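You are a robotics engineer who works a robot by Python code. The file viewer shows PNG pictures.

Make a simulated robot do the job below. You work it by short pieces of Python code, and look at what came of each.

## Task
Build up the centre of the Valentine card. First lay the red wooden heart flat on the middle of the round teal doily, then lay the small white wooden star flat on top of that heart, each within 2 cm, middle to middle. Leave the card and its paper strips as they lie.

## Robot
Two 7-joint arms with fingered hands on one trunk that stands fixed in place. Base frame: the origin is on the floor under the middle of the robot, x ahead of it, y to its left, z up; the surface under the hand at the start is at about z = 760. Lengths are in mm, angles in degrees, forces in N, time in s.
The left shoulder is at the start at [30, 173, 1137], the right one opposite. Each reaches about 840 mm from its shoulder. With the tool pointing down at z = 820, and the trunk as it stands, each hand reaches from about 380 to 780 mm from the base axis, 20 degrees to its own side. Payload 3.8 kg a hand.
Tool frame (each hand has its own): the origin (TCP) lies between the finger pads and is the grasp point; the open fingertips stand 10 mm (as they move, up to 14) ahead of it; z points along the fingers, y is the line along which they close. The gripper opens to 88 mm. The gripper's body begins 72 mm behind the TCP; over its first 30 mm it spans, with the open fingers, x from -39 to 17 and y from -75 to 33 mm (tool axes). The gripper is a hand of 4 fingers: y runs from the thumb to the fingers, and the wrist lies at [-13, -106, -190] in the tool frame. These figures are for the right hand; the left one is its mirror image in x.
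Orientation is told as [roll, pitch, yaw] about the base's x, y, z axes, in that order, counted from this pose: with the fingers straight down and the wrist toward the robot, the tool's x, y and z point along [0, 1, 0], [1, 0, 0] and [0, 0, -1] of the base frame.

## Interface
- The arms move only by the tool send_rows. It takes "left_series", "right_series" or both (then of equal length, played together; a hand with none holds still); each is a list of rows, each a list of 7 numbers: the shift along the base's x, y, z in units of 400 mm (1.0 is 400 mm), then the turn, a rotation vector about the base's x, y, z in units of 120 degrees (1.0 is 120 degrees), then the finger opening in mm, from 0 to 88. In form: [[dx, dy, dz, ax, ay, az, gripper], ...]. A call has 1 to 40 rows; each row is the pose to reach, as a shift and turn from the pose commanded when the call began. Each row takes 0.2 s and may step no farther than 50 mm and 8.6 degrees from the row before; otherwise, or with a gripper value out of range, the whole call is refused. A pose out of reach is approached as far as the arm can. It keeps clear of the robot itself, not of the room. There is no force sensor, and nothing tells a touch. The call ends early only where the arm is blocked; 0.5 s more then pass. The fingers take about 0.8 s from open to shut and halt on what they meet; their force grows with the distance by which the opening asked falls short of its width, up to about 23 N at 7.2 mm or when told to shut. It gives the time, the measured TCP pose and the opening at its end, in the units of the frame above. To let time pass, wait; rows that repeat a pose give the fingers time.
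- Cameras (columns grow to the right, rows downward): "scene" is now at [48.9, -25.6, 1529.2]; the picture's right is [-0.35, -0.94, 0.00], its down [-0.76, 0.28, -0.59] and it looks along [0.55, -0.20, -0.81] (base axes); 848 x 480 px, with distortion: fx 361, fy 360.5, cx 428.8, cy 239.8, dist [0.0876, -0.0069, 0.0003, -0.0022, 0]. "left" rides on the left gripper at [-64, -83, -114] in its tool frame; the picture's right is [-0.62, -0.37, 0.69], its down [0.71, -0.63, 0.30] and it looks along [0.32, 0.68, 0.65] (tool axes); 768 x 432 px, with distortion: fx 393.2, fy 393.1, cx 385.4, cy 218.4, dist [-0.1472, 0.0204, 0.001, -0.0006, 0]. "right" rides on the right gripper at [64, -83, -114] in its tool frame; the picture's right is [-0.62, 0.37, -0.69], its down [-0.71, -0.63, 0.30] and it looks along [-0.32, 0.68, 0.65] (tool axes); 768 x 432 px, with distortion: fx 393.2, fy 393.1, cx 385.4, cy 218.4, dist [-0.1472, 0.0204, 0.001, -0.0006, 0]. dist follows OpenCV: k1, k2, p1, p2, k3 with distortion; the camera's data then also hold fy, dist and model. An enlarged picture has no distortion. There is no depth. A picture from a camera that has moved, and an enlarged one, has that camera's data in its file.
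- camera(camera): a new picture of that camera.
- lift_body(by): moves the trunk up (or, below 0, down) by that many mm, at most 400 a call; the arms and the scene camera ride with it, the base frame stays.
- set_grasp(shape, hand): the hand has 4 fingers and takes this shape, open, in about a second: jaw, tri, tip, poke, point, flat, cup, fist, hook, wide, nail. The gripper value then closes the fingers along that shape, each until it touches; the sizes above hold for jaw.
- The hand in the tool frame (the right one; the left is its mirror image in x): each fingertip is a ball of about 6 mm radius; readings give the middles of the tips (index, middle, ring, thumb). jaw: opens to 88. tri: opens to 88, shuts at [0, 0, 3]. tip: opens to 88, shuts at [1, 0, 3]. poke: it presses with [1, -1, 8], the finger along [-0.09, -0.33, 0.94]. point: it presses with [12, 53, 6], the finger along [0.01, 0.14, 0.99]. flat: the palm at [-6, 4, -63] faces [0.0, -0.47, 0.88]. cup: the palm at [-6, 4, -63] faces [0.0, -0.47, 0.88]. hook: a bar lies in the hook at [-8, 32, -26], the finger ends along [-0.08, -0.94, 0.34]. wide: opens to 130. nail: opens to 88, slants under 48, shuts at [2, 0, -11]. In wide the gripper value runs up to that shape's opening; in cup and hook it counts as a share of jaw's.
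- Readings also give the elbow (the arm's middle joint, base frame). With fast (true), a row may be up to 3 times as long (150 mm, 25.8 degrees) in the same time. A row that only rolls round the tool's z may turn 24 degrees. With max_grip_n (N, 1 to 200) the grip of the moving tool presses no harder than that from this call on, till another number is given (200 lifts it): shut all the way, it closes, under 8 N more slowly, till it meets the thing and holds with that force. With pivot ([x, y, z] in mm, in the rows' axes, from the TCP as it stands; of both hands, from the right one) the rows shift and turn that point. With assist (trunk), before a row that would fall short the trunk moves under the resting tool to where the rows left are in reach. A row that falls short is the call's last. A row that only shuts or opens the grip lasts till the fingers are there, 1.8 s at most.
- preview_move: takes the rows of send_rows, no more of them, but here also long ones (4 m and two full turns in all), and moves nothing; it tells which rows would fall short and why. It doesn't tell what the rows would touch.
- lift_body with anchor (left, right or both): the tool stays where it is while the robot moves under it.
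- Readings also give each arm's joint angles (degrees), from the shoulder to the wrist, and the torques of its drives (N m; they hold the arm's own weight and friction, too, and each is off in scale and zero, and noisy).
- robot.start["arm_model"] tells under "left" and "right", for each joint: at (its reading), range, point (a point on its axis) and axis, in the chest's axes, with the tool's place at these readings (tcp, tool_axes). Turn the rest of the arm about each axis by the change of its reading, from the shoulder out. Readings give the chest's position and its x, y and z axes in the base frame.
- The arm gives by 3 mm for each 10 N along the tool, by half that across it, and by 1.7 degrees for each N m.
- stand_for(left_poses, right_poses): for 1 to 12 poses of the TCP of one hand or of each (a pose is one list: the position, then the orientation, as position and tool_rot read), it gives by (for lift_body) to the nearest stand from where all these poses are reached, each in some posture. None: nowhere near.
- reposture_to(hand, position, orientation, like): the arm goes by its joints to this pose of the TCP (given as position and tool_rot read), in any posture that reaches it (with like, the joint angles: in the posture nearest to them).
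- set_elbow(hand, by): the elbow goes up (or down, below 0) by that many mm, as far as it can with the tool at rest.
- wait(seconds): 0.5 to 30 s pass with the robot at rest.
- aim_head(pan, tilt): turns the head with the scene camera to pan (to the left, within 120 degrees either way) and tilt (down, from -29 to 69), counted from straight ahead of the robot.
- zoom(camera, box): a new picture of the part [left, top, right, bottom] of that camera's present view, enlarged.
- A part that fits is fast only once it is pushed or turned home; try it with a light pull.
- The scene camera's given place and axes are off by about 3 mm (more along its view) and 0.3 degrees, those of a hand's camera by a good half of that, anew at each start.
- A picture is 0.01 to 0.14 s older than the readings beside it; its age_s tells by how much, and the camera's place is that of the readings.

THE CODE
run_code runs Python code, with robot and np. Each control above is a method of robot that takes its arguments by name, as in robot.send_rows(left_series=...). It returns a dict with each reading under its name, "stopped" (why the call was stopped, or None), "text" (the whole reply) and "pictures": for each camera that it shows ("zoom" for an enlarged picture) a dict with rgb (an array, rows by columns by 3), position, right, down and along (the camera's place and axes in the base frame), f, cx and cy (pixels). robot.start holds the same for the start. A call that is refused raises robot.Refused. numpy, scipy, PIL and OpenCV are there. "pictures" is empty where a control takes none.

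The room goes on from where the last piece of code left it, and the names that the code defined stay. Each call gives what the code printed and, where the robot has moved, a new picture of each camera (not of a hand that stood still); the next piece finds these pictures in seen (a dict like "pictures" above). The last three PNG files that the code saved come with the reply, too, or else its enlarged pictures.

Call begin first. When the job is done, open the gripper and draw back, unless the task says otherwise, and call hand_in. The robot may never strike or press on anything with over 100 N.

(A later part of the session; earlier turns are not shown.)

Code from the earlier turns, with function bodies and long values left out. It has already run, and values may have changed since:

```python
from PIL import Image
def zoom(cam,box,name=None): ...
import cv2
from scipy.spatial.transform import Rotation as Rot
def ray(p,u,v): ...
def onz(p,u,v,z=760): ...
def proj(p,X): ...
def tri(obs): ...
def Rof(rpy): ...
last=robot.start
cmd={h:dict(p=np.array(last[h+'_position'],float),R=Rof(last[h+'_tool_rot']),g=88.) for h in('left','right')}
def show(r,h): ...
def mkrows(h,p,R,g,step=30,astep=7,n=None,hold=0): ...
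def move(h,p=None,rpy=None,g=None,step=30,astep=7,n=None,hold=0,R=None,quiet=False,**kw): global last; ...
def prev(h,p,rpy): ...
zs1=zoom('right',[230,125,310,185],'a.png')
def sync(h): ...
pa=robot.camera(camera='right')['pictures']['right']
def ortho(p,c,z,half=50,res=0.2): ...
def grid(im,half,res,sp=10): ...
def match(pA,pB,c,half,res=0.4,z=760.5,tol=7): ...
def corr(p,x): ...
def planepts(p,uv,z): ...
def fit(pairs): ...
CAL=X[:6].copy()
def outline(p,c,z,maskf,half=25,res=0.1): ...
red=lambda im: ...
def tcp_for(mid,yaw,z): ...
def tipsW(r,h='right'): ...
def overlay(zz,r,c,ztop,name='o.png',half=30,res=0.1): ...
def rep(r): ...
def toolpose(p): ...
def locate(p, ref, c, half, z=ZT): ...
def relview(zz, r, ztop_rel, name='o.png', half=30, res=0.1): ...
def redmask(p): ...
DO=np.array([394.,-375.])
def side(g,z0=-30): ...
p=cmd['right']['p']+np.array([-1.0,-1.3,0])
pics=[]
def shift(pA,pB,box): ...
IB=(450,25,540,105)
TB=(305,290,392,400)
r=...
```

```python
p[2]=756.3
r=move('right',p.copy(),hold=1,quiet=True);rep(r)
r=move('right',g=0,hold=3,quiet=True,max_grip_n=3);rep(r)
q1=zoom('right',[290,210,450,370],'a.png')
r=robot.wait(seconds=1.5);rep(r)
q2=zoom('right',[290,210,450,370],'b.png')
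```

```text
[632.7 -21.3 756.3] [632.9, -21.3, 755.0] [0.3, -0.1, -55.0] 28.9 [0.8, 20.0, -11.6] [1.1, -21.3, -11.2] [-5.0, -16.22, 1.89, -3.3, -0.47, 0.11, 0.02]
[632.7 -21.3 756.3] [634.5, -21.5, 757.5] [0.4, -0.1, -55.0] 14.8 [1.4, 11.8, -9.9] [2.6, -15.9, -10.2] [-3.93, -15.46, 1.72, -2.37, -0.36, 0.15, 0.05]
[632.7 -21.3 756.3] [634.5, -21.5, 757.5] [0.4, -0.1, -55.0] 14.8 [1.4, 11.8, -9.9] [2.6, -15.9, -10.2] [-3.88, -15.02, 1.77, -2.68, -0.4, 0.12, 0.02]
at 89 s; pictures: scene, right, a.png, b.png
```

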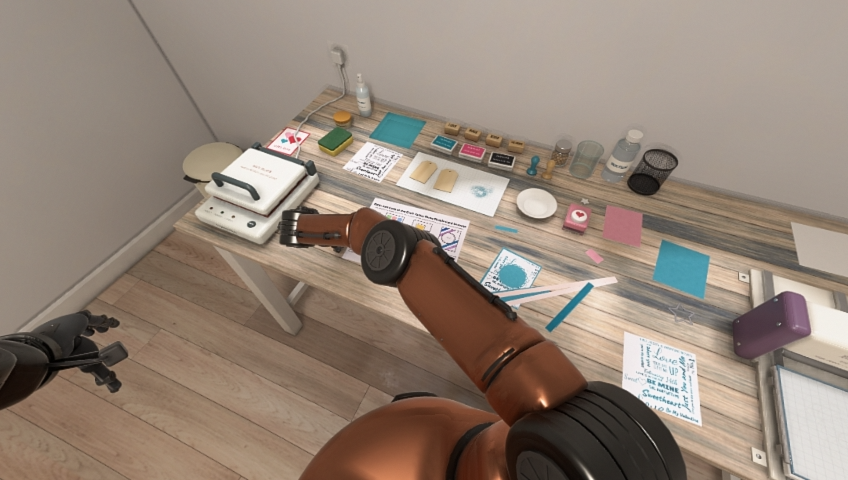

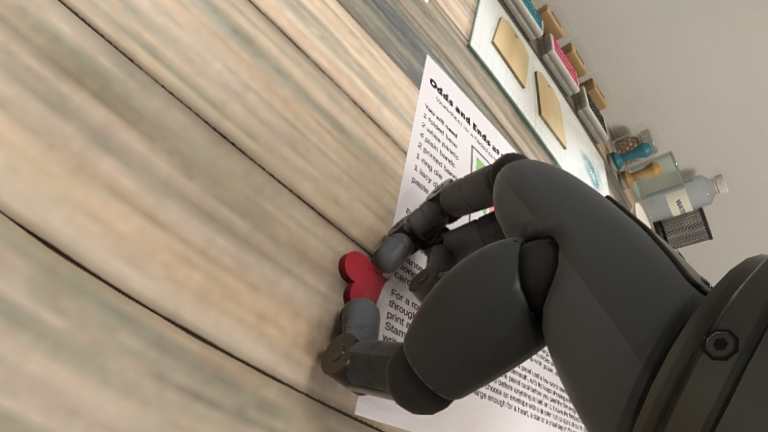

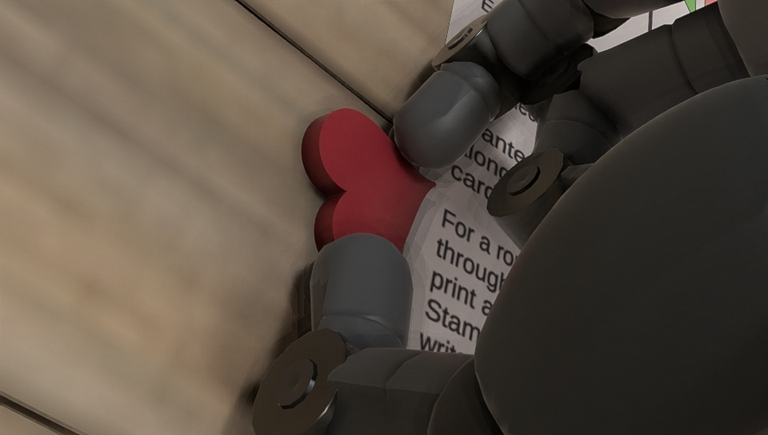

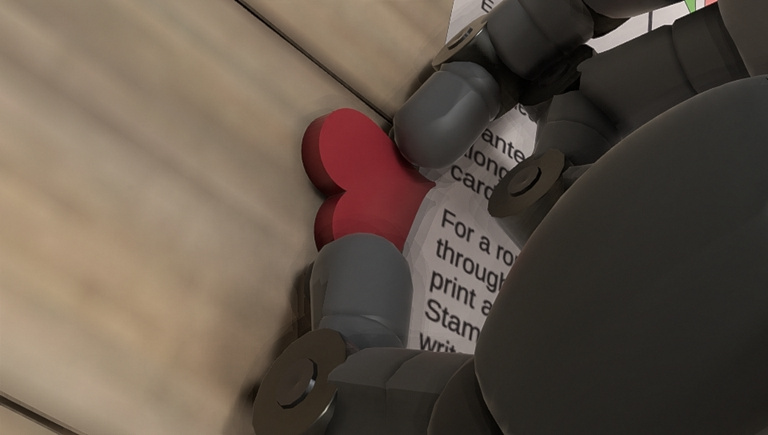

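```python
ims=[]
for z in [759,762,765]:
    p[2]=z
    r=move('right',p.copy(),step=1.5,hold=1,quiet=True);rep(r)
    q=zoom('right',[290,210,450,370]);ims.append(q['rgb'][:,200:560])
Image.fromarray(np.hstack([q2['rgb'][:,200:560]]+ims)).save('a.png')
relview(q,r,6.5)
```

```text
[632.7 -21.3 759. ] [633.0, -22.5, 759.6] [0.2, -0.3, -55.0] 14.5 [1.4, 11.8, -9.9] [2.6, -15.9, -10.2] [-5.01, -16.19, 2.33, -3.09, -0.42, 0.2, 0.03]
[632.7 -21.3 762. ] [632.9, -21.4, 761.1] [0.2, -0.3, -55.0] 14.8 [3.4, 12.2, -10.5] [2.6, -15.9, -10.2] [-4.48, -15.89, 1.84, -2.81, -0.52, 0.11, 0.08]
[632.7 -21.3 765. ] [633.1, -20.5, 764.8] [0.2, -0.3, -55.0] 14.8 [3.4, 12.2, -10.5] [2.6, -15.9, -10.2] [-4.78, -16.49, 2.07, -2.89, -0.45, 0.14, 0.01]
tool [634.9 -19.9 765.2] mid [636.2 -16.7 775.6]
at 91 s; pictures: scene, right, a.png, o.png
```

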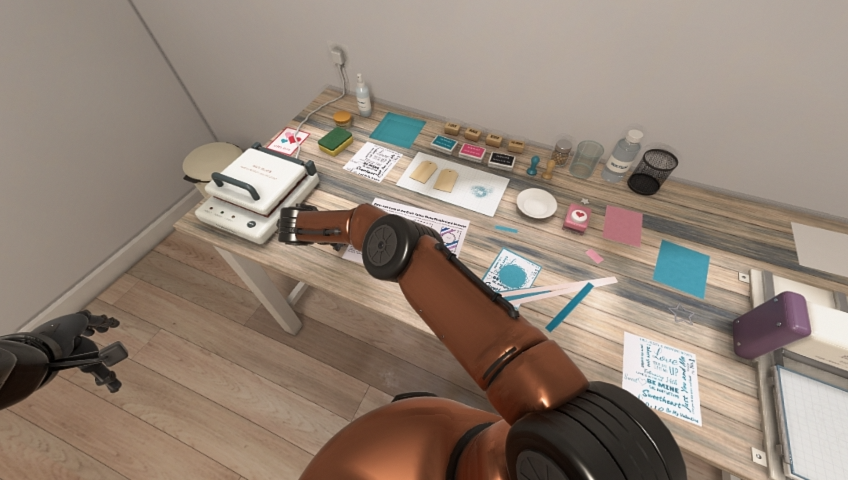

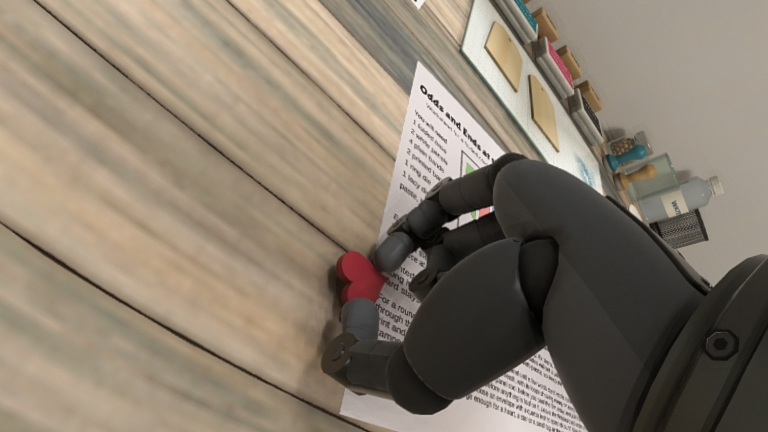

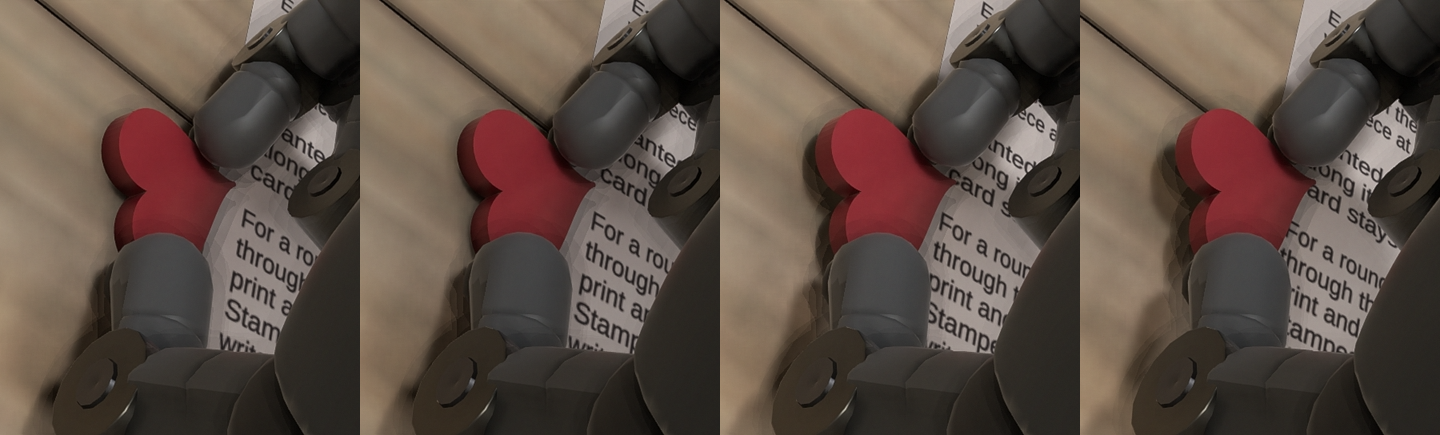

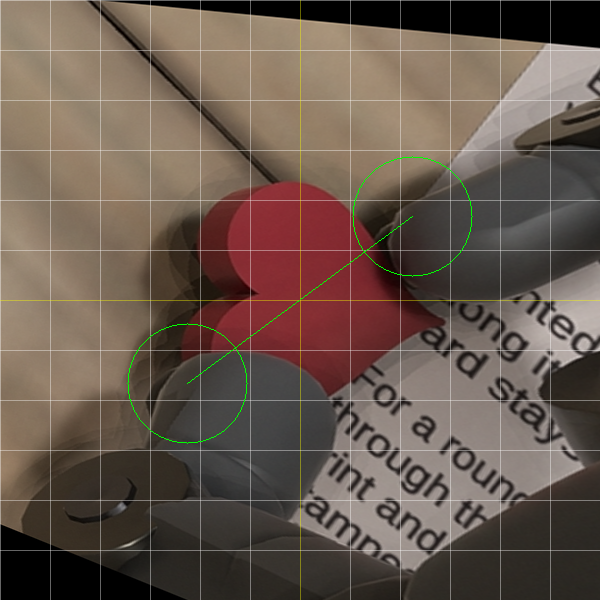

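```python
def smove(h,p,rpy=None,vmax=8,amax=3,hold=1):
    global last
    c=cmd[h];p=np.array(p,float);R=c['R'] if rpy is None else Rof(rpy)
    d=p-c['p'];rv=Rot.from_matrix(R@c['R'].T).as_rotvec(degrees=True)
    n=int(np.clip(np.ceil(max(np.linalg.norm(d)/vmax,np.linalg.norm(rv)/amax)*np.pi/2),2,40-hold))
    s=0.5-0.5*np.cos(np.pi*np.arange(1,n+1)/n)
    rows=[[float(x) for x in list(d*k/400)+list(rv*k/120)+[c['g']]] for k in s];rows+=[rows[-1]]*hold
    r=robot.send_rows(**{h+'_series':rows});last=r
    cmd[h]=dict(p=p,R=R,g=c['g'])
    if r['stopped'] or np.linalg.norm(np.array(r[h+'_position'])-p)>6: print('!!',r['text'])
    return r
qref=q
p[2]=768;r=smove('right',p.copy(),vmax=2)
A=cmd['right']['p'].copy()
B=np.array([*DO,769])-cmd['right']['R']@np.array([3,-1.6,0])
ims=[]
for f in [0.04,0.12,0.25,0.45]:
    r=smove('right',A+(B-A)*f,vmax=8);rep(r)
    q=zoom('right',[290,210,450,370]);ims.append(q['rgb'][:,200:560])
    s=shift(qref,q,(318,125,385,225));print(s,r['right_joint angles'])
    if r['right_gripper_width']<13 or np.abs(s).max()>5: break
Image.fromarray(np.hstack(ims)).save('a.png')
```

```text
[623.1 -35.6 768. ] [623.1, -34.7, 766.9] [0.2, -0.3, -55.0] 15.6 [3.1, 12.8, -11.0] [2.6, -15.9, -10.2] [-5.08, -15.48, 3.0, -2.81, -0.46, 0.09, 0.01]
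(1.1, -0.2) [-2.8, 93.5, 28.9, 50.0, -101.4, 71.3, 119.2]
[603.8 -64.1 768.1] [603.8, -62.9, 767.7] [0.4, -0.2, -54.9] 15.7 [1.2, 13.2, -9.7] [0.7, -14.8, -11.9] [-4.65, -15.74, 3.22, -2.34, -0.5, 0.28, 0.05]
(6.0, -1.6) [1.5, 87.5, 26.7, 63.5, -103.3, 70.3, 126.0]
at 95 s; pictures: scene, right, a.png
```

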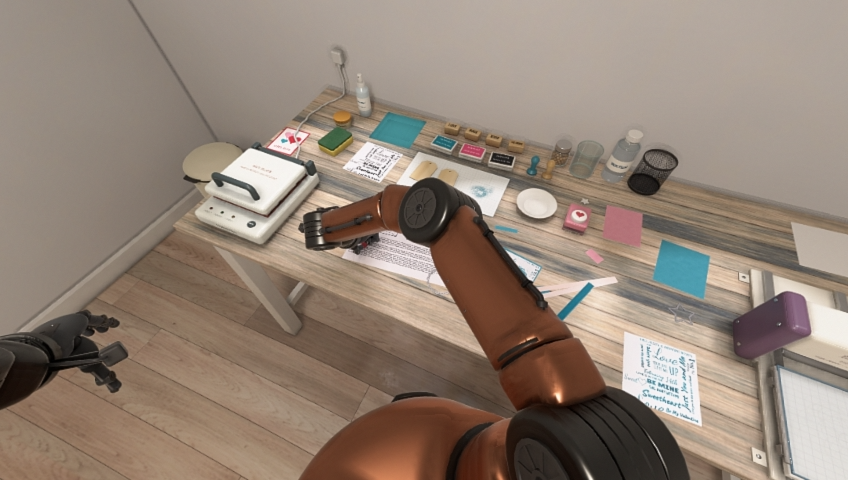

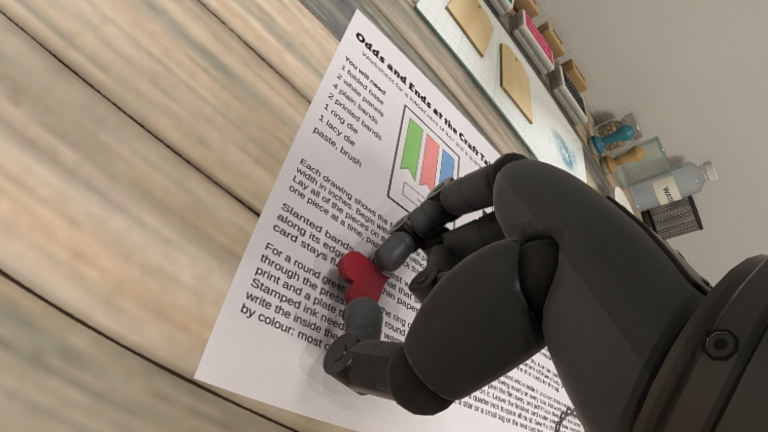

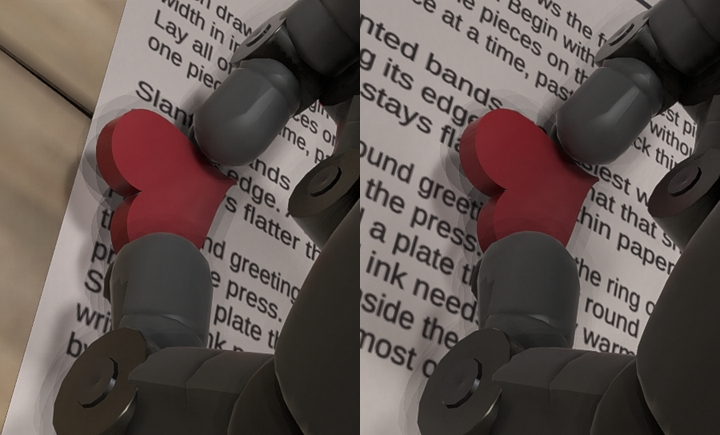

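```python
ims=[]
for f in [0.25,0.42,0.6,0.8]:
    qprev=q
    r=smove('right',A+(B-A)*f,vmax=8);rep(r)
    q=zoom('right',[290,210,450,370]);ims.append(q['rgb'][:,200:560])
    s=shift(qprev,q,(318,125,385,225));print(s,r['right_joint angles'])
    if r['right_gripper_width']<13 or np.abs(s).max()>8: break
Image.fromarray(np.hstack(ims)).save('a.png')
```

```text
[ 572.6 -110.5  768.2] [572.6, -110.5, 768.3] [0.4, -0.2, -54.9] 16.6 [2.3, 13.2, -11.5] [0.9, -16.5, -11.7] [-4.4, -13.87, 3.37, -2.08, -0.41, 0.16, 0.01]
(0.0, 1.9) [7.1, 79.9, 23.8, 79.2, -106.6, 68.2, 133.8]
[ 531.8 -171.2  768.4] [531.1, -172.2, 767.1] [0.4, -0.2, -54.9] 15.7 [2.7, 12.9, -11.2] [1.3, -15.9, -10.9] [-4.77, -14.16, 3.41, -1.92, -0.35, 0.29, 0.02]
(-3.1, 1.3) [14.4, 72.0, 21.3, 95.0, -112.9, 66.0, 141.3]
[ 488.5 -235.4  768.6] [487.9, -234.1, 768.3] [0.4, -0.2, -54.9] 14.3 [2.9, 12.0, -10.0] [1.3, -15.9, -10.9] [-4.29, -13.26, 3.22, -1.48, -0.32, 0.28, 0.02]
(0.0, 2.9) [21.5, 65.1, 17.7, 107.3, -120.5, 62.9, 147.4]
[ 440.5 -306.7  768.8] [441.4, -306.5, 769.1] [0.4, -0.2, -54.9] 14.3 [2.0, 11.1, -10.2] [1.3, -15.9, -10.9] [-3.29, -12.53, 2.76, -0.67, -0.26, 0.4, 0.06]
(1.1, -1.0) [30.4, 58.6, 13.8, 116.8, -131.2, 59.1, 152.0]
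at 109 s; pictures: scene, right, a.png
```

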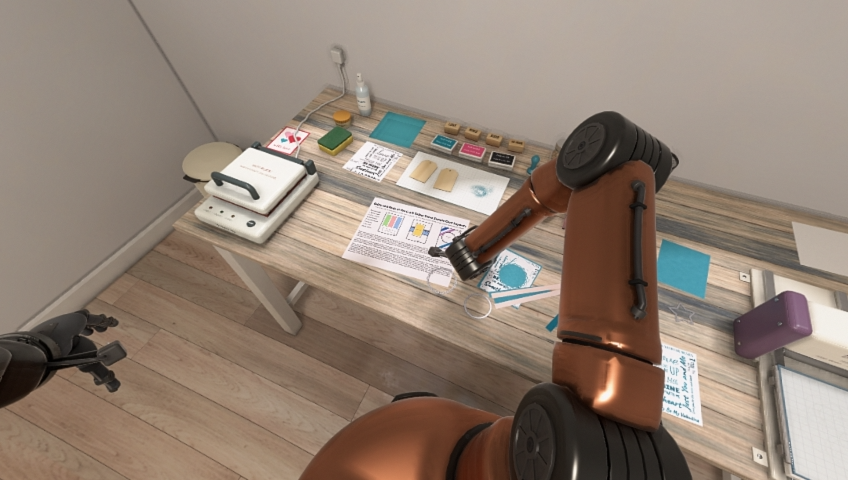

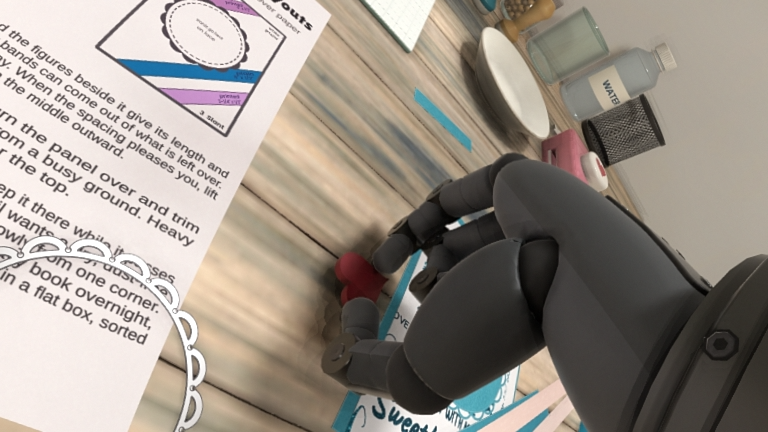

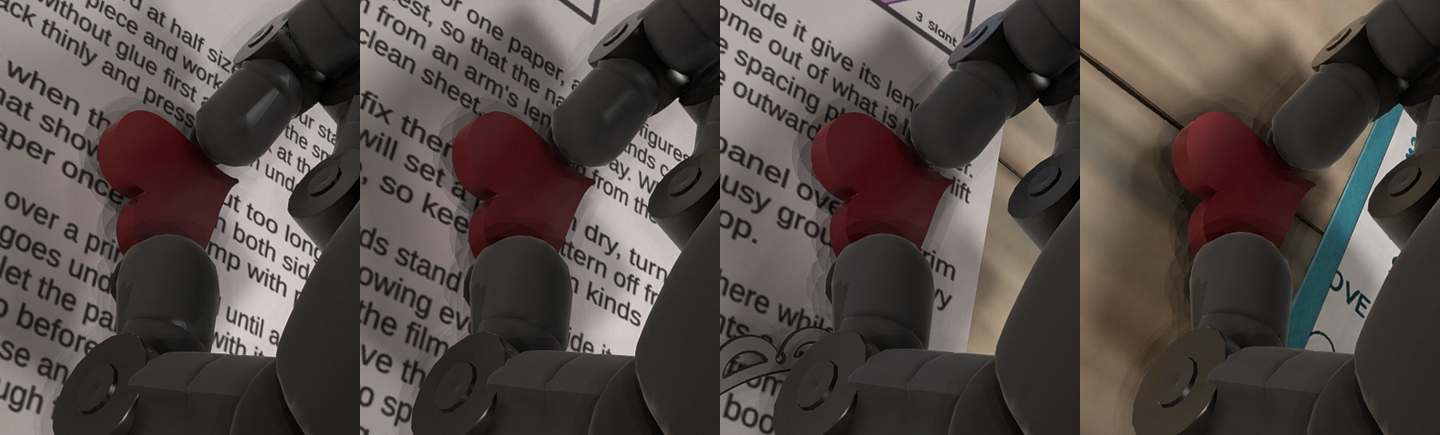

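```python
r=smove('right',B,vmax=8);rep(r);print(r['right_joint angles'])
q=zoom('right',[290,210,450,370],'a.png')
full=robot.camera(camera='right')['pictures']['right']
tp,Rt=toolpose(full);hc=tp+Rt@np.array([2.5,-1.8,-4]);print('heart',hc)
o=grid(ortho(corr(full,CAL),DO,761,50,0.125),50,0.125)
cv2.circle(o,(400,400),int(32/0.125),(255,0,255),1)
cv2.circle(o,(int((DO[1]+50-hc[1])/0.125),int((DO[0]+50-hc[0])/0.125)),8,(0,255,0),2)
Image.fromarray(o).save('o.png')
```

```text
[ 392.5 -378.   769. ] [392.7, -378.9, 768.8] [0.4, -0.2, -54.9] 14.3 [2.0, 11.1, -10.2] [1.3, -15.9, -10.9] [-2.64, -12.81, 2.39, -0.38, -0.33, 0.38, 0.08]
[40.8, 52.6, 10.3, 122.4, -143.4, 54.6, 154.4]
heart [ 395.3 -376.5  774.1]
at 112 s; pictures: scene, right, a.png, o.png
```

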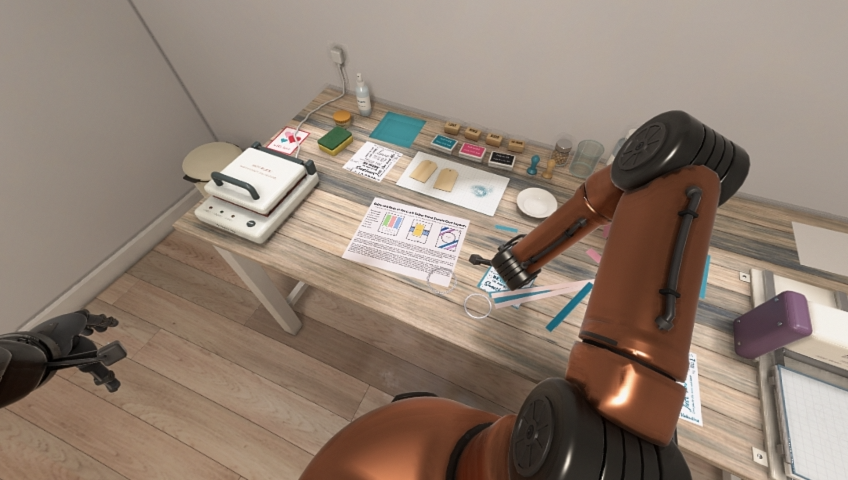

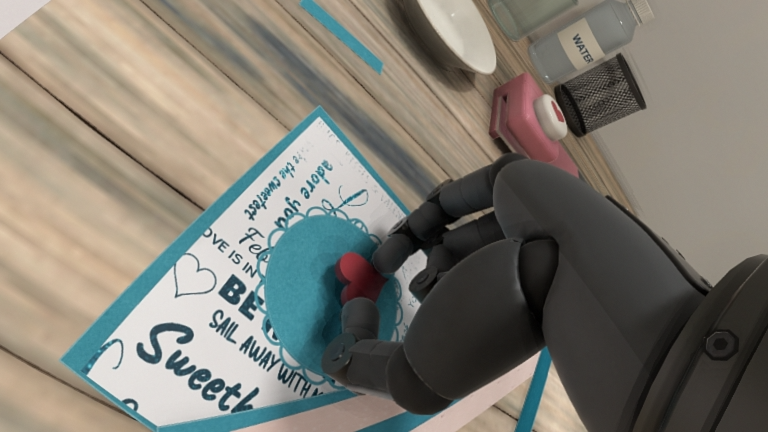

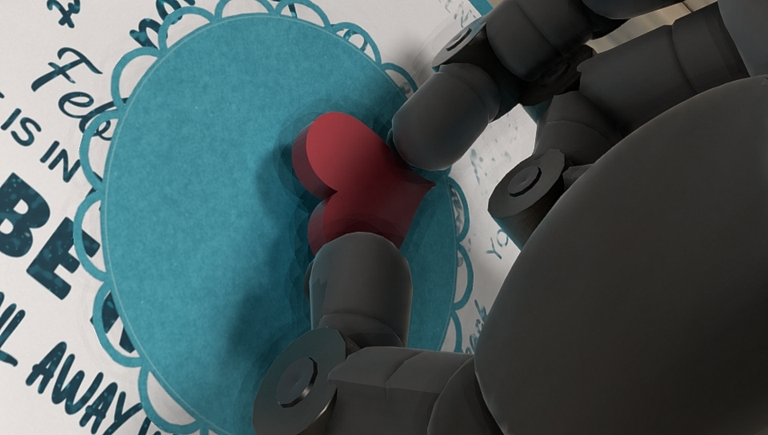

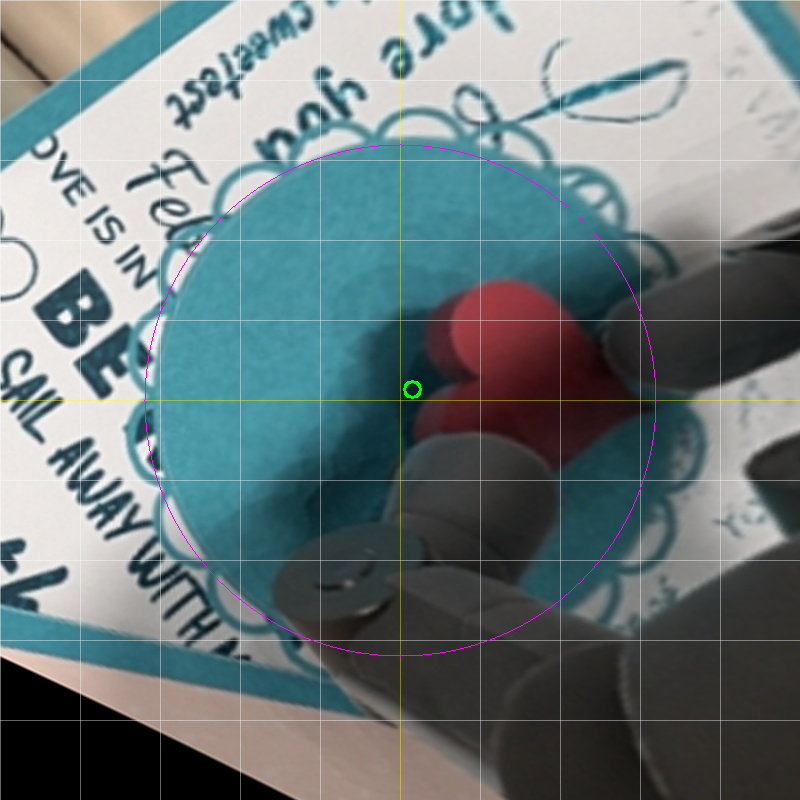

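```python
p=cmd['right']['p'].copy();ims=[];pics=[]
for z in [763,761,760,759.2]:
    p[2]=z
    r=smove('right',p.copy(),vmax=2,hold=1);rep(r)
    q=zoom('right',[250,190,450,390]);pics.append(q);ims.append(q['rgb'][:,220:580])
    tp,_=toolpose(q);d=locate(q,pics[0],(405,-345),45,z=761.3)
    with np.printoptions(precision=2):print(tp,tp+d)
Image.fromarray(np.hstack(ims)).save('a.png')
```

```text
[ 392.5 -378.   763. ] [392.0, -378.7, 762.8] [0.4, -0.2, -54.9] 14.3 [2.0, 11.1, -10.2] [1.3, -15.9, -10.9] [-2.57, -12.28, 2.05, -0.75, -0.29, 0.39, 0.04]
945 [0. 0. 0.]
[ 393.73 -379.74  763.35] [ 393.73 -379.74  763.35]
[ 392.5 -378.   761. ] [393.9, -377.3, 760.4] [0.4, -0.2, -54.9] 14.3 [2.0, 11.1, -10.2] [1.3, -15.9, -10.9] [-2.74, -12.35, 2.34, -0.94, -0.31, 0.34, 0.06]
380 [1.2 1.2 0. ]
[ 395.28 -378.33  761.31] [ 394.16 -379.77  760.92]
[ 392.5 -378.   760. ] [393.0, -378.0, 759.7] [0.4, -0.2, -54.9] 14.3 [2.0, 11.1, -10.2] [1.3, -15.9, -10.9] [-2.92, -12.22, 2.03, -0.66, -0.25, 0.31, 0.04]
259 [0.5 2.3 0. ]
[ 394.61 -377.55  759.32] [ 394.06 -379.68  759.62]
[ 392.5 -378.   759.2] [393.0, -377.9, 759.7] [0.4, -0.2, -54.9] 14.3 [2.0, 11.1, -10.2] [1.3, -15.9, -10.9] [-2.95, -12.67, 1.95, -0.44, -0.28, 0.31, 0.05]
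275 [0.6 2.3 0. ]
[ 394.64 -377.44  759.32] [ 394.04 -379.59  759.66]
at 116 s; pictures: scene, right, a.png
```

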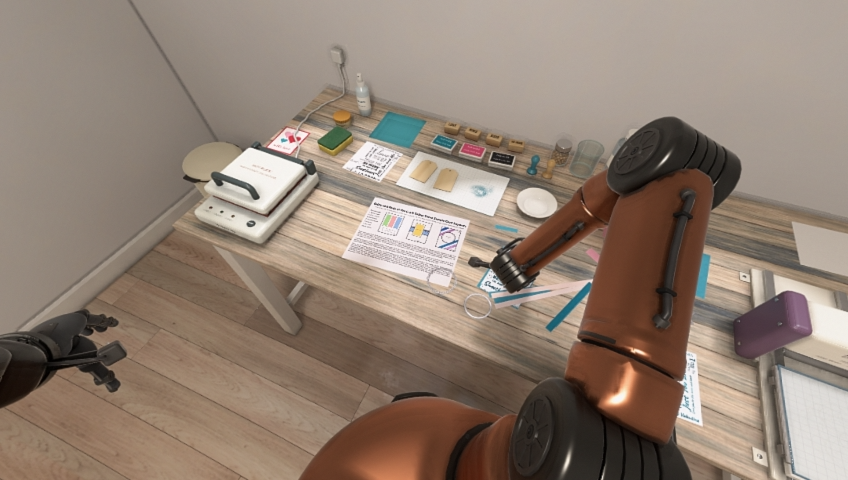

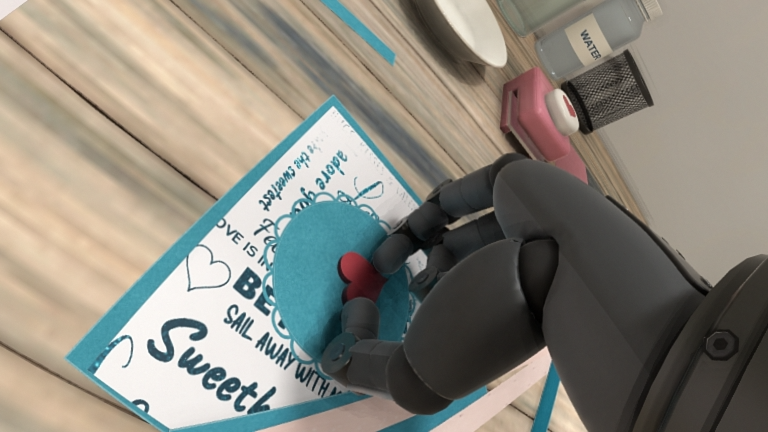

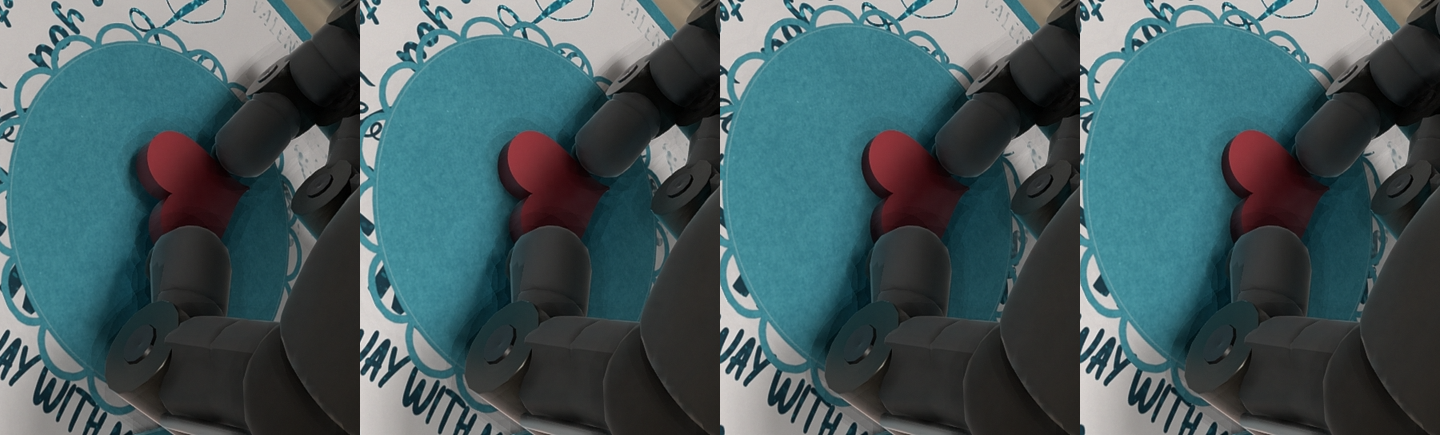

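```python
r=move('right',g=20,hold=1,quiet=True);rep(r)
qa=zoom('right',[250,190,450,390])
r=move('right',g=30,hold=1,quiet=True);rep(r)
qb=zoom('right',[250,190,450,390])
Image.fromarray(np.hstack([qa['rgb'][:,220:580],qb['rgb'][:,220:580]])).save('a.png')
p[2]=775;r=smove('right',p.copy(),vmax=4)
p[2]=830;r=smove('right',p.copy(),vmax=15)
full=robot.camera(camera='right')['pictures']['right']
c=proj(full,[*DO,762])
q=zoom('right',[int(c[0]-100),int(c[1]-85),int(c[0]+100),int(c[1]+85)],'b.png')
o=grid(ortho(corr(q,CAL),DO,763.5,45,0.125),45,0.125,5);Image.fromarray(o).save('o.png')
```

```text
[ 392.5 -378.   759.2] [393.0, -377.8, 759.6] [0.4, -0.2, -54.9] 19.8 [2.2, 16.2, -9.6] [1.5, -17.5, -11.1] [-2.84, -12.5, 1.98, -0.6, -0.25, 0.37, 0.03]
[ 392.5 -378.   759.2] [393.0, -377.9, 759.6] [0.4, -0.2, -54.9] 29.8 [0.5, 20.8, -11.4] [1.1, -20.7, -11.3] [-2.76, -12.29, 2.2, -0.49, -0.25, 0.3, 0.03]
at 121 s; pictures: scene, right, a.png, b.png, o.png
```

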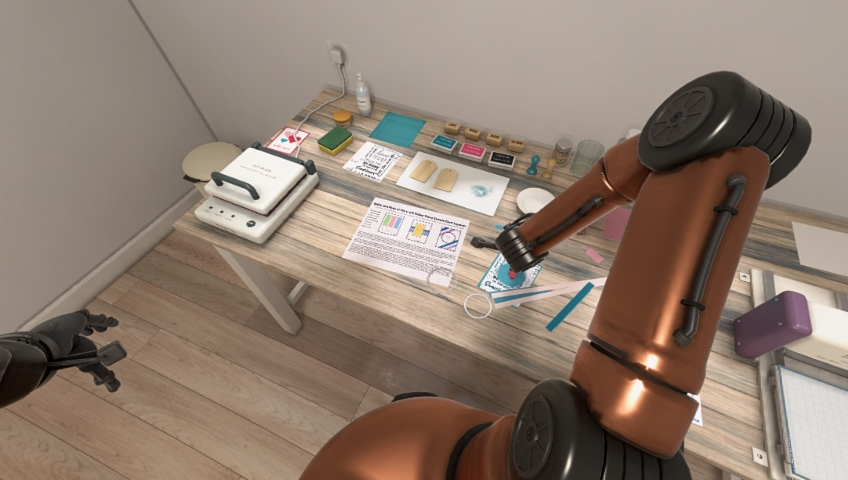

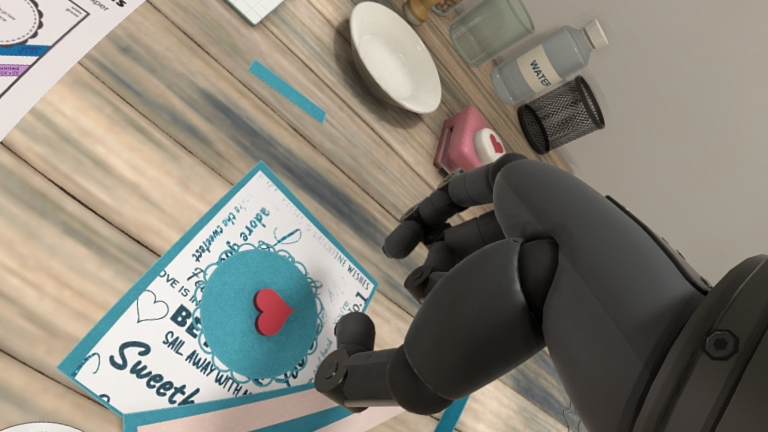

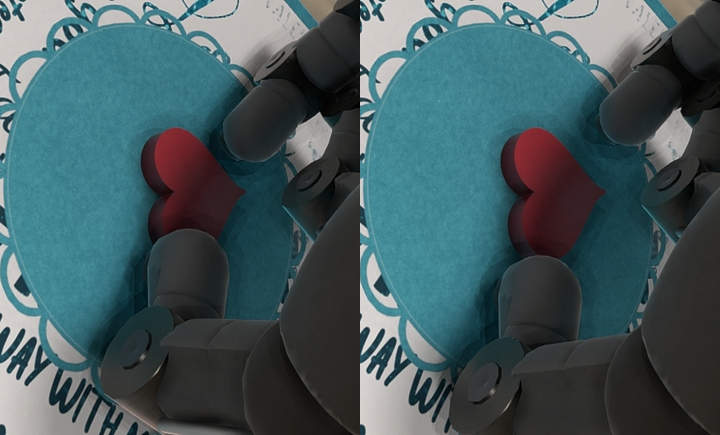

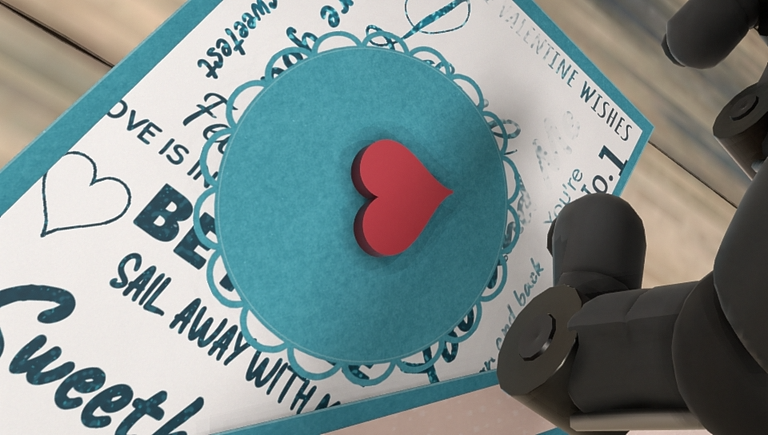

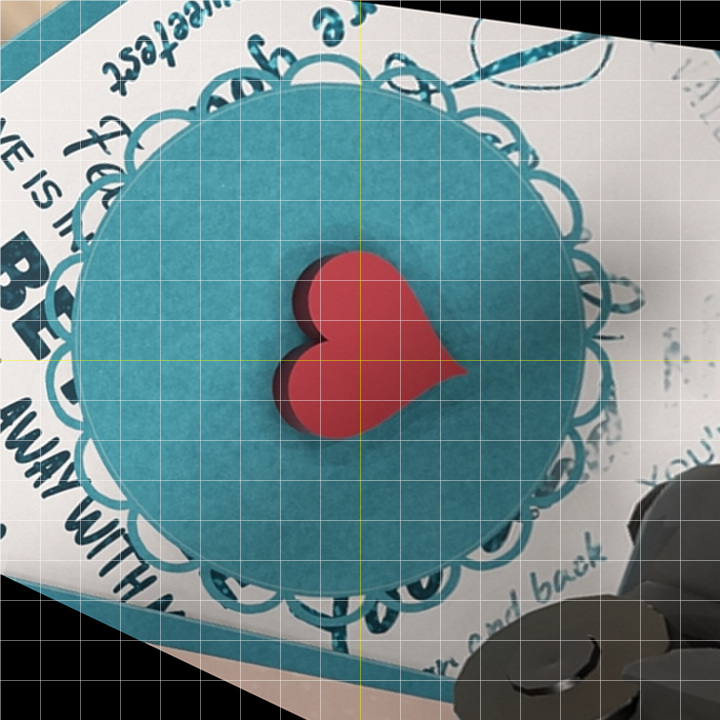

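```python
ims=[grid(ortho(corr(v,CAL),DO,761.3,50,0.25),50,0.25) for v in [pa]+pics+[q]]
Image.fromarray(np.vstack([np.hstack(ims[:3]),np.hstack(ims[3:])])).save('o.png')
ims=[grid(ortho(corr(v,CAL),(395,-370),761,120,0.4),120,0.4,20) for v in [pa,full]]
Image.fromarray(np.hstack(ims)).save('o2.png')
```

```text
at 121 s; pictures: o.png, o2.png
```

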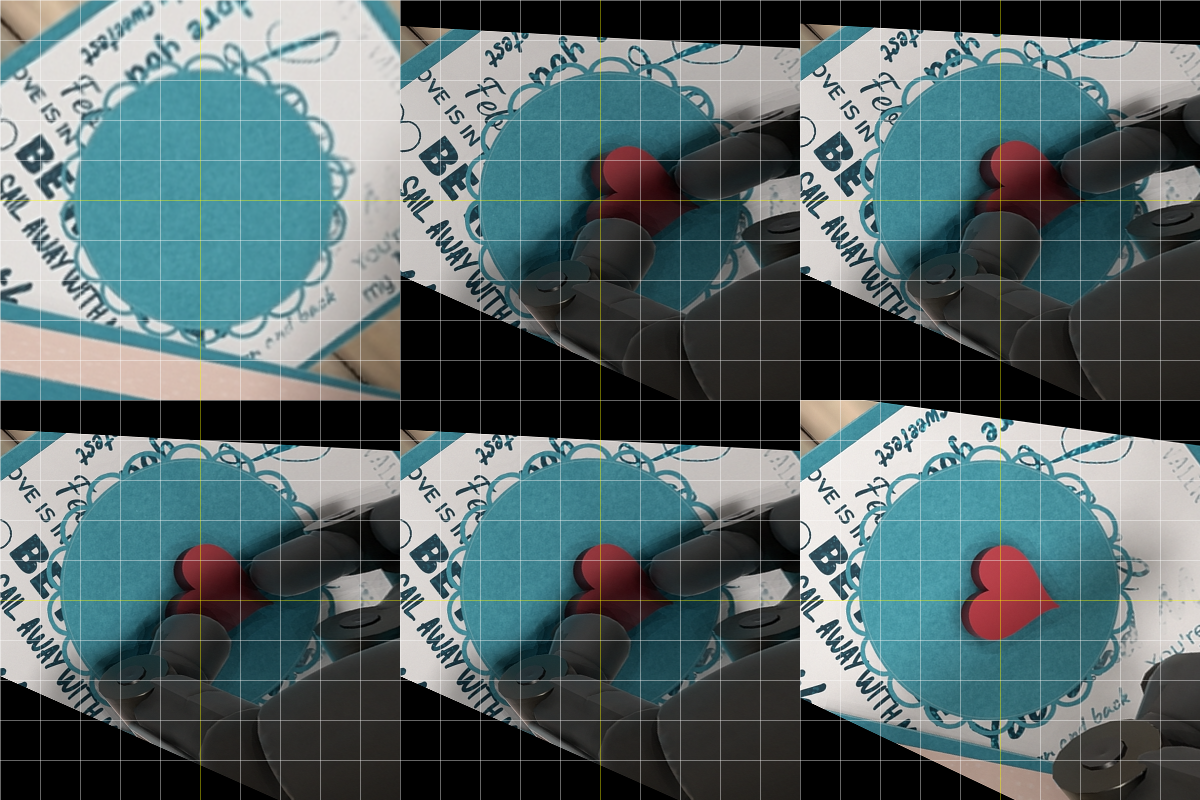

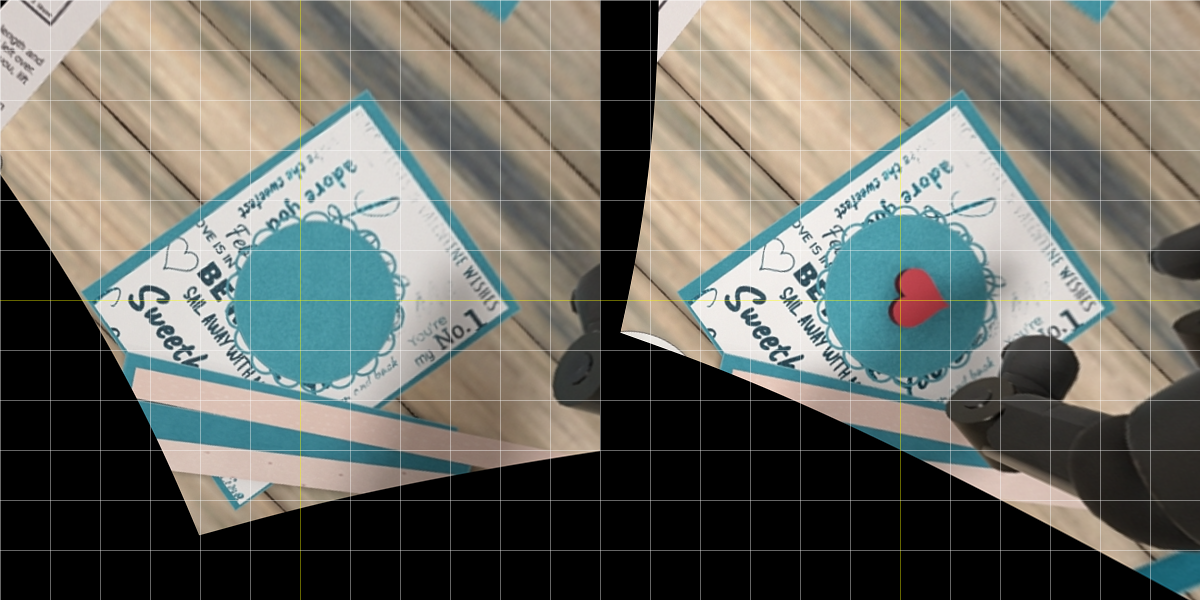

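```python
for yaw in [-93.5,-75.5,-57.5,-39.5,-21.5,-3.5,14.5]:
    try:
        r_=robot.stand_for(right_poses=[[537,-678,755,0,0,yaw]])
        print(yaw,r_['text'])
    except Exception as e: print(yaw,e)
for yaw in [-57.5,-21.5]:
    prev('right',[537,-678,755],[0,0,yaw])
```

```text
-93.5 by: None
-75.5 by: None
-57.5 by: None
-39.5 by: None
-21.5 by: None
-3.5 by: None
14.5 by: None
right hand would fall short: row 9 (row 9: the arm is stretched; short by 16.0 mm and 0.0 degrees; the last pose is in reach with the trunk moved by -50.0 mm; with assist the robot looks for a place from which the rows are in reach)
right fingertips at the last pose, as now bent (base frame): [[549.0, -695.0, 766.0], [529.0, -678.0, 795.0], [516.0, -684.0, 802.0], [527.0, -660.0, 766.0]]
right hand would fall short: row 9 (row 9: the arm is stretched; short by 29.0 mm and 3.0 degrees; no clear posture reaches the last pose from here; with assist the robot looks for a place from which the rows are in reach)
right fingertips at the last pose, as now bent (base frame): [[557.0, -685.0, 766.0], [531.0, -683.0, 795.0], [524.0, -696.0, 802.0], [518.0, -669.0, 766.0]]
at 121 s; pictures: scene
```

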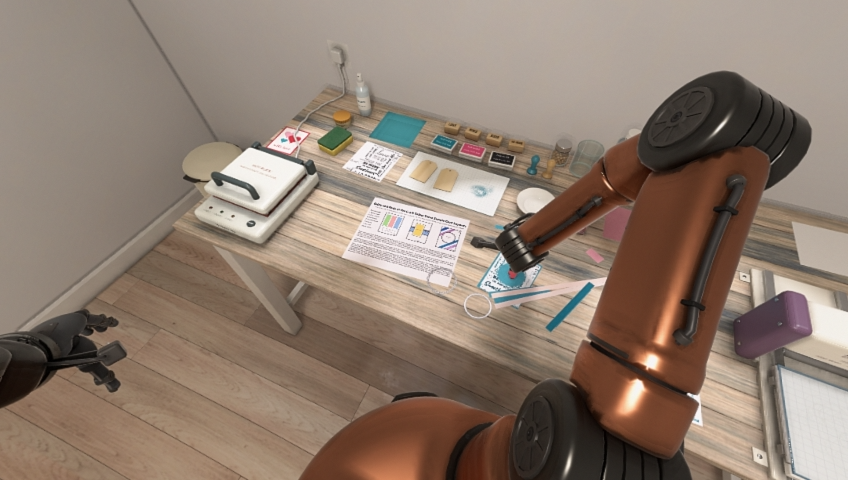

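```python
r=move('right',[420,-430,1000],[0,0,-57.5],step=25)
print(r['right_joint angles'],r['right_elbow'])
r=robot.set_elbow(hand='right',by=200);print(r['right_joint angles'],r['right_elbow'],r['right_position'])
r=robot.lift_body(by=-130);print(r['text'])
dz=r['chest position'][2]-1137.3
for h in cmd: cmd[h]['p'][2]+=dz
print(cmd['right']['p'])
prev('right',[535,-681,755],[0,0,-57.5])
prev('right',[535,-681,755],[0,0,-21.5])
prev('right',[535,-681,755],[0,0,-39.5])
```

```text
t 123.6 right [420.7, -430.3, 1000.3] [0.5, -0.2, -57.4] w 29.8 stopped None
[34.7, 15.8, 11.9, 120.5, -95.2, 36.1, 109.1] [134.4, -336.2, 1397.6]
[-5.4, 18.7, -34.6, 120.4, -90.8, 23.1, 111.4] [162.2, -281.5, 1411.9] [421.1, -430.4, 1000.3]
t: 127.3
left_position: [378.9, 321.4, 870.9]
left_tool_rot: [-0.1, 0.4, 10.1]
left_gripper_width: 87.7
left_shape: jaw
left_fingertips: [[-5.2, 49.5, 1.8], [9.4, 49.9, 4.1], [23.0, 50.5, 0.1], [-0.3, -50.6, 2.0]]
left_joint angles: [8.7, 5.5, -17.3, 138.5, 23.0, -8.3, -46.0]
left_joint torques: [-1.82, -5.45, 1.93, -2.48, -0.24, -0.35, 0.04]
left_elbow: [91.6, 300.8, 1299.4]
right_position: [420.6, -429.8, 871.4]
right_tool_rot: [0.5, -0.2, -58.0]
right_gripper_width: 29.8
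right_shape: nail
right_fingertips: [[0.5, 20.8, -11.4], [-7.6, -4.0, -40.6], [-21.0, -6.0, -46.8], [1.1, -20.7, -11.3]]
right_joint angles: [-5.2, 18.8, -34.3, 120.4, -90.6, 23.6, 111.5]
right_joint torques: [-1.69, -7.07, 0.0, -4.13, -0.32, -0.02, 0.07]
right_elbow: [164.9, -281.7, 1282.0]
trunk travel left (down, up): [-14.0, 576.0]
chest position: [0.7, 1.4, 1009.0]
chest axes: [[1.0, 0.0, -0.0004], [0.0, 1.0, -0.0001], [0.0004, 0.0001, 1.0]]
head pan, tilt: [-20.4, 54.0]
[ 420.  -430.   871.7]
every row is in reach
right fingertips at the last pose, as now bent (base frame): [[548.0, -699.0, 765.0], [528.0, -682.0, 794.0], [515.0, -688.0, 801.0], [526.0, -664.0, 765.0]]
right hand would fall short: row 8 (row 8: the arm is stretched; short by 6.0 mm and 1.0 degrees; no clear posture reaches the last pose from here; it does with the tool turned by [-11.0, -28.0, 0.0] degrees about the base axes; with assist the robot looks for a place from which the rows are in reach)
right fingertips at the last pose, as now bent (base frame): [[556.0, -689.0, 765.0], [530.0, -687.0, 794.0], [523.0, -699.0, 801.0], [517.0, -673.0, 765.0]]
every row is in reach
right fingertips at the last pose, as now bent (base frame): [[553.0, -695.0, 765.0], [528.0, -685.0, 794.0], [518.0, -694.0, 801.0], [521.0, -668.0, 765.0]]
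at 127 s; pictures: scene, right, left
```

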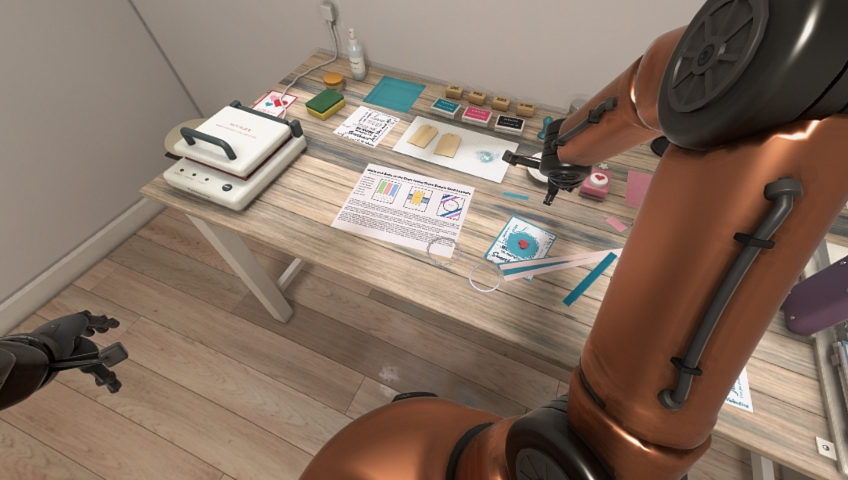

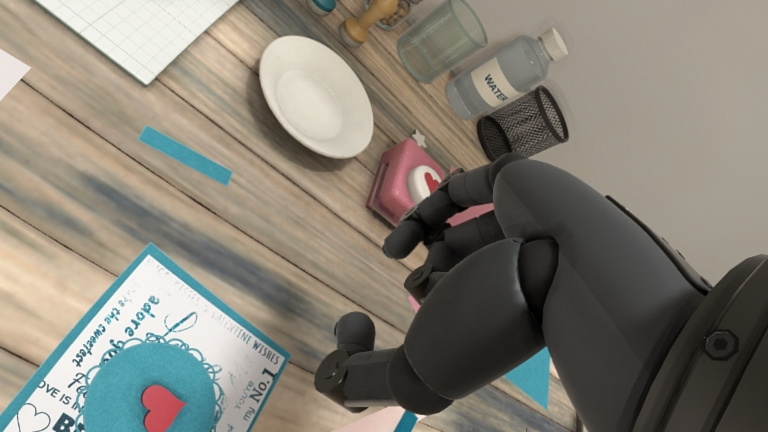

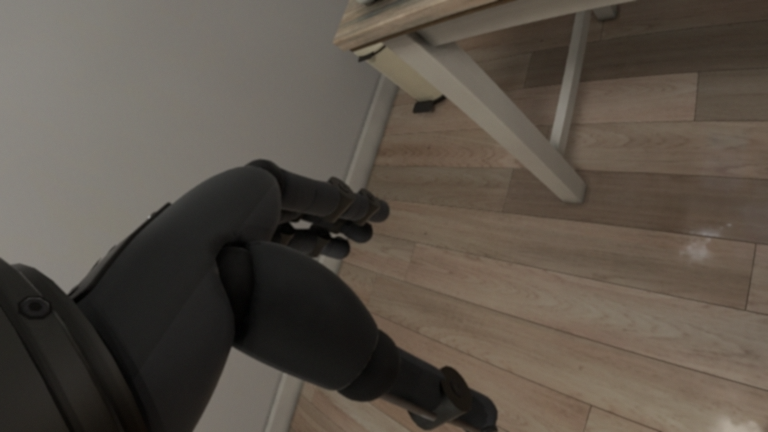

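```python
r=move('right',[500,-640,865],[0,0,-57.5],g=20,step=20,hold=1);print(r['right_joint angles'],r['right_elbow'])
sa=robot.camera(camera='right')['pictures']['right'];Image.fromarray(sa['rgb']).save('a.png')
c=proj(sa,[537,-678,764]);sza=zoom('right',[int(c[0]-50),int(c[1]-35),int(c[0]+50),int(c[1]+35)])
r=move('right',[540,-684,830],step=15,hold=1);print(r['right_joint angles'],r['right_elbow'])
sb=robot.camera(camera='right')['pictures']['right']
c=proj(sb,[537,-678,764]);szb=zoom('right',[int(c[0]-60),int(c[1]-40),int(c[0]+60),int(c[1]+40)],'b.png')
ims=[grid(ortho(corr(v,CAL),(537,-678),764.3,20,0.1),20,0.1,5) for v in (sza,szb,zs1)]
Image.fromarray(np.hstack(ims)).save('o.png')
```

```text
t 130.2 right [500.4, -641.4, 864.7] [0.4, -0.2, -57.8] w 19.7 stopped None
[38.7, 40.1, -3.5, 66.1, -42.0, 28.9, 42.8] [212.3, -390.1, 1167.0]
t 131.7 right [543.5, -684.4, 831.3] [0.4, -0.3, -57.8] w 19.7 stopped None
[43.1, 60.6, 4.4, 30.3, -36.0, 41.7, 28.1] [249.7, -407.8, 1058.0]
at 132 s; pictures: scene, right, a.png, b.png, o.png
```

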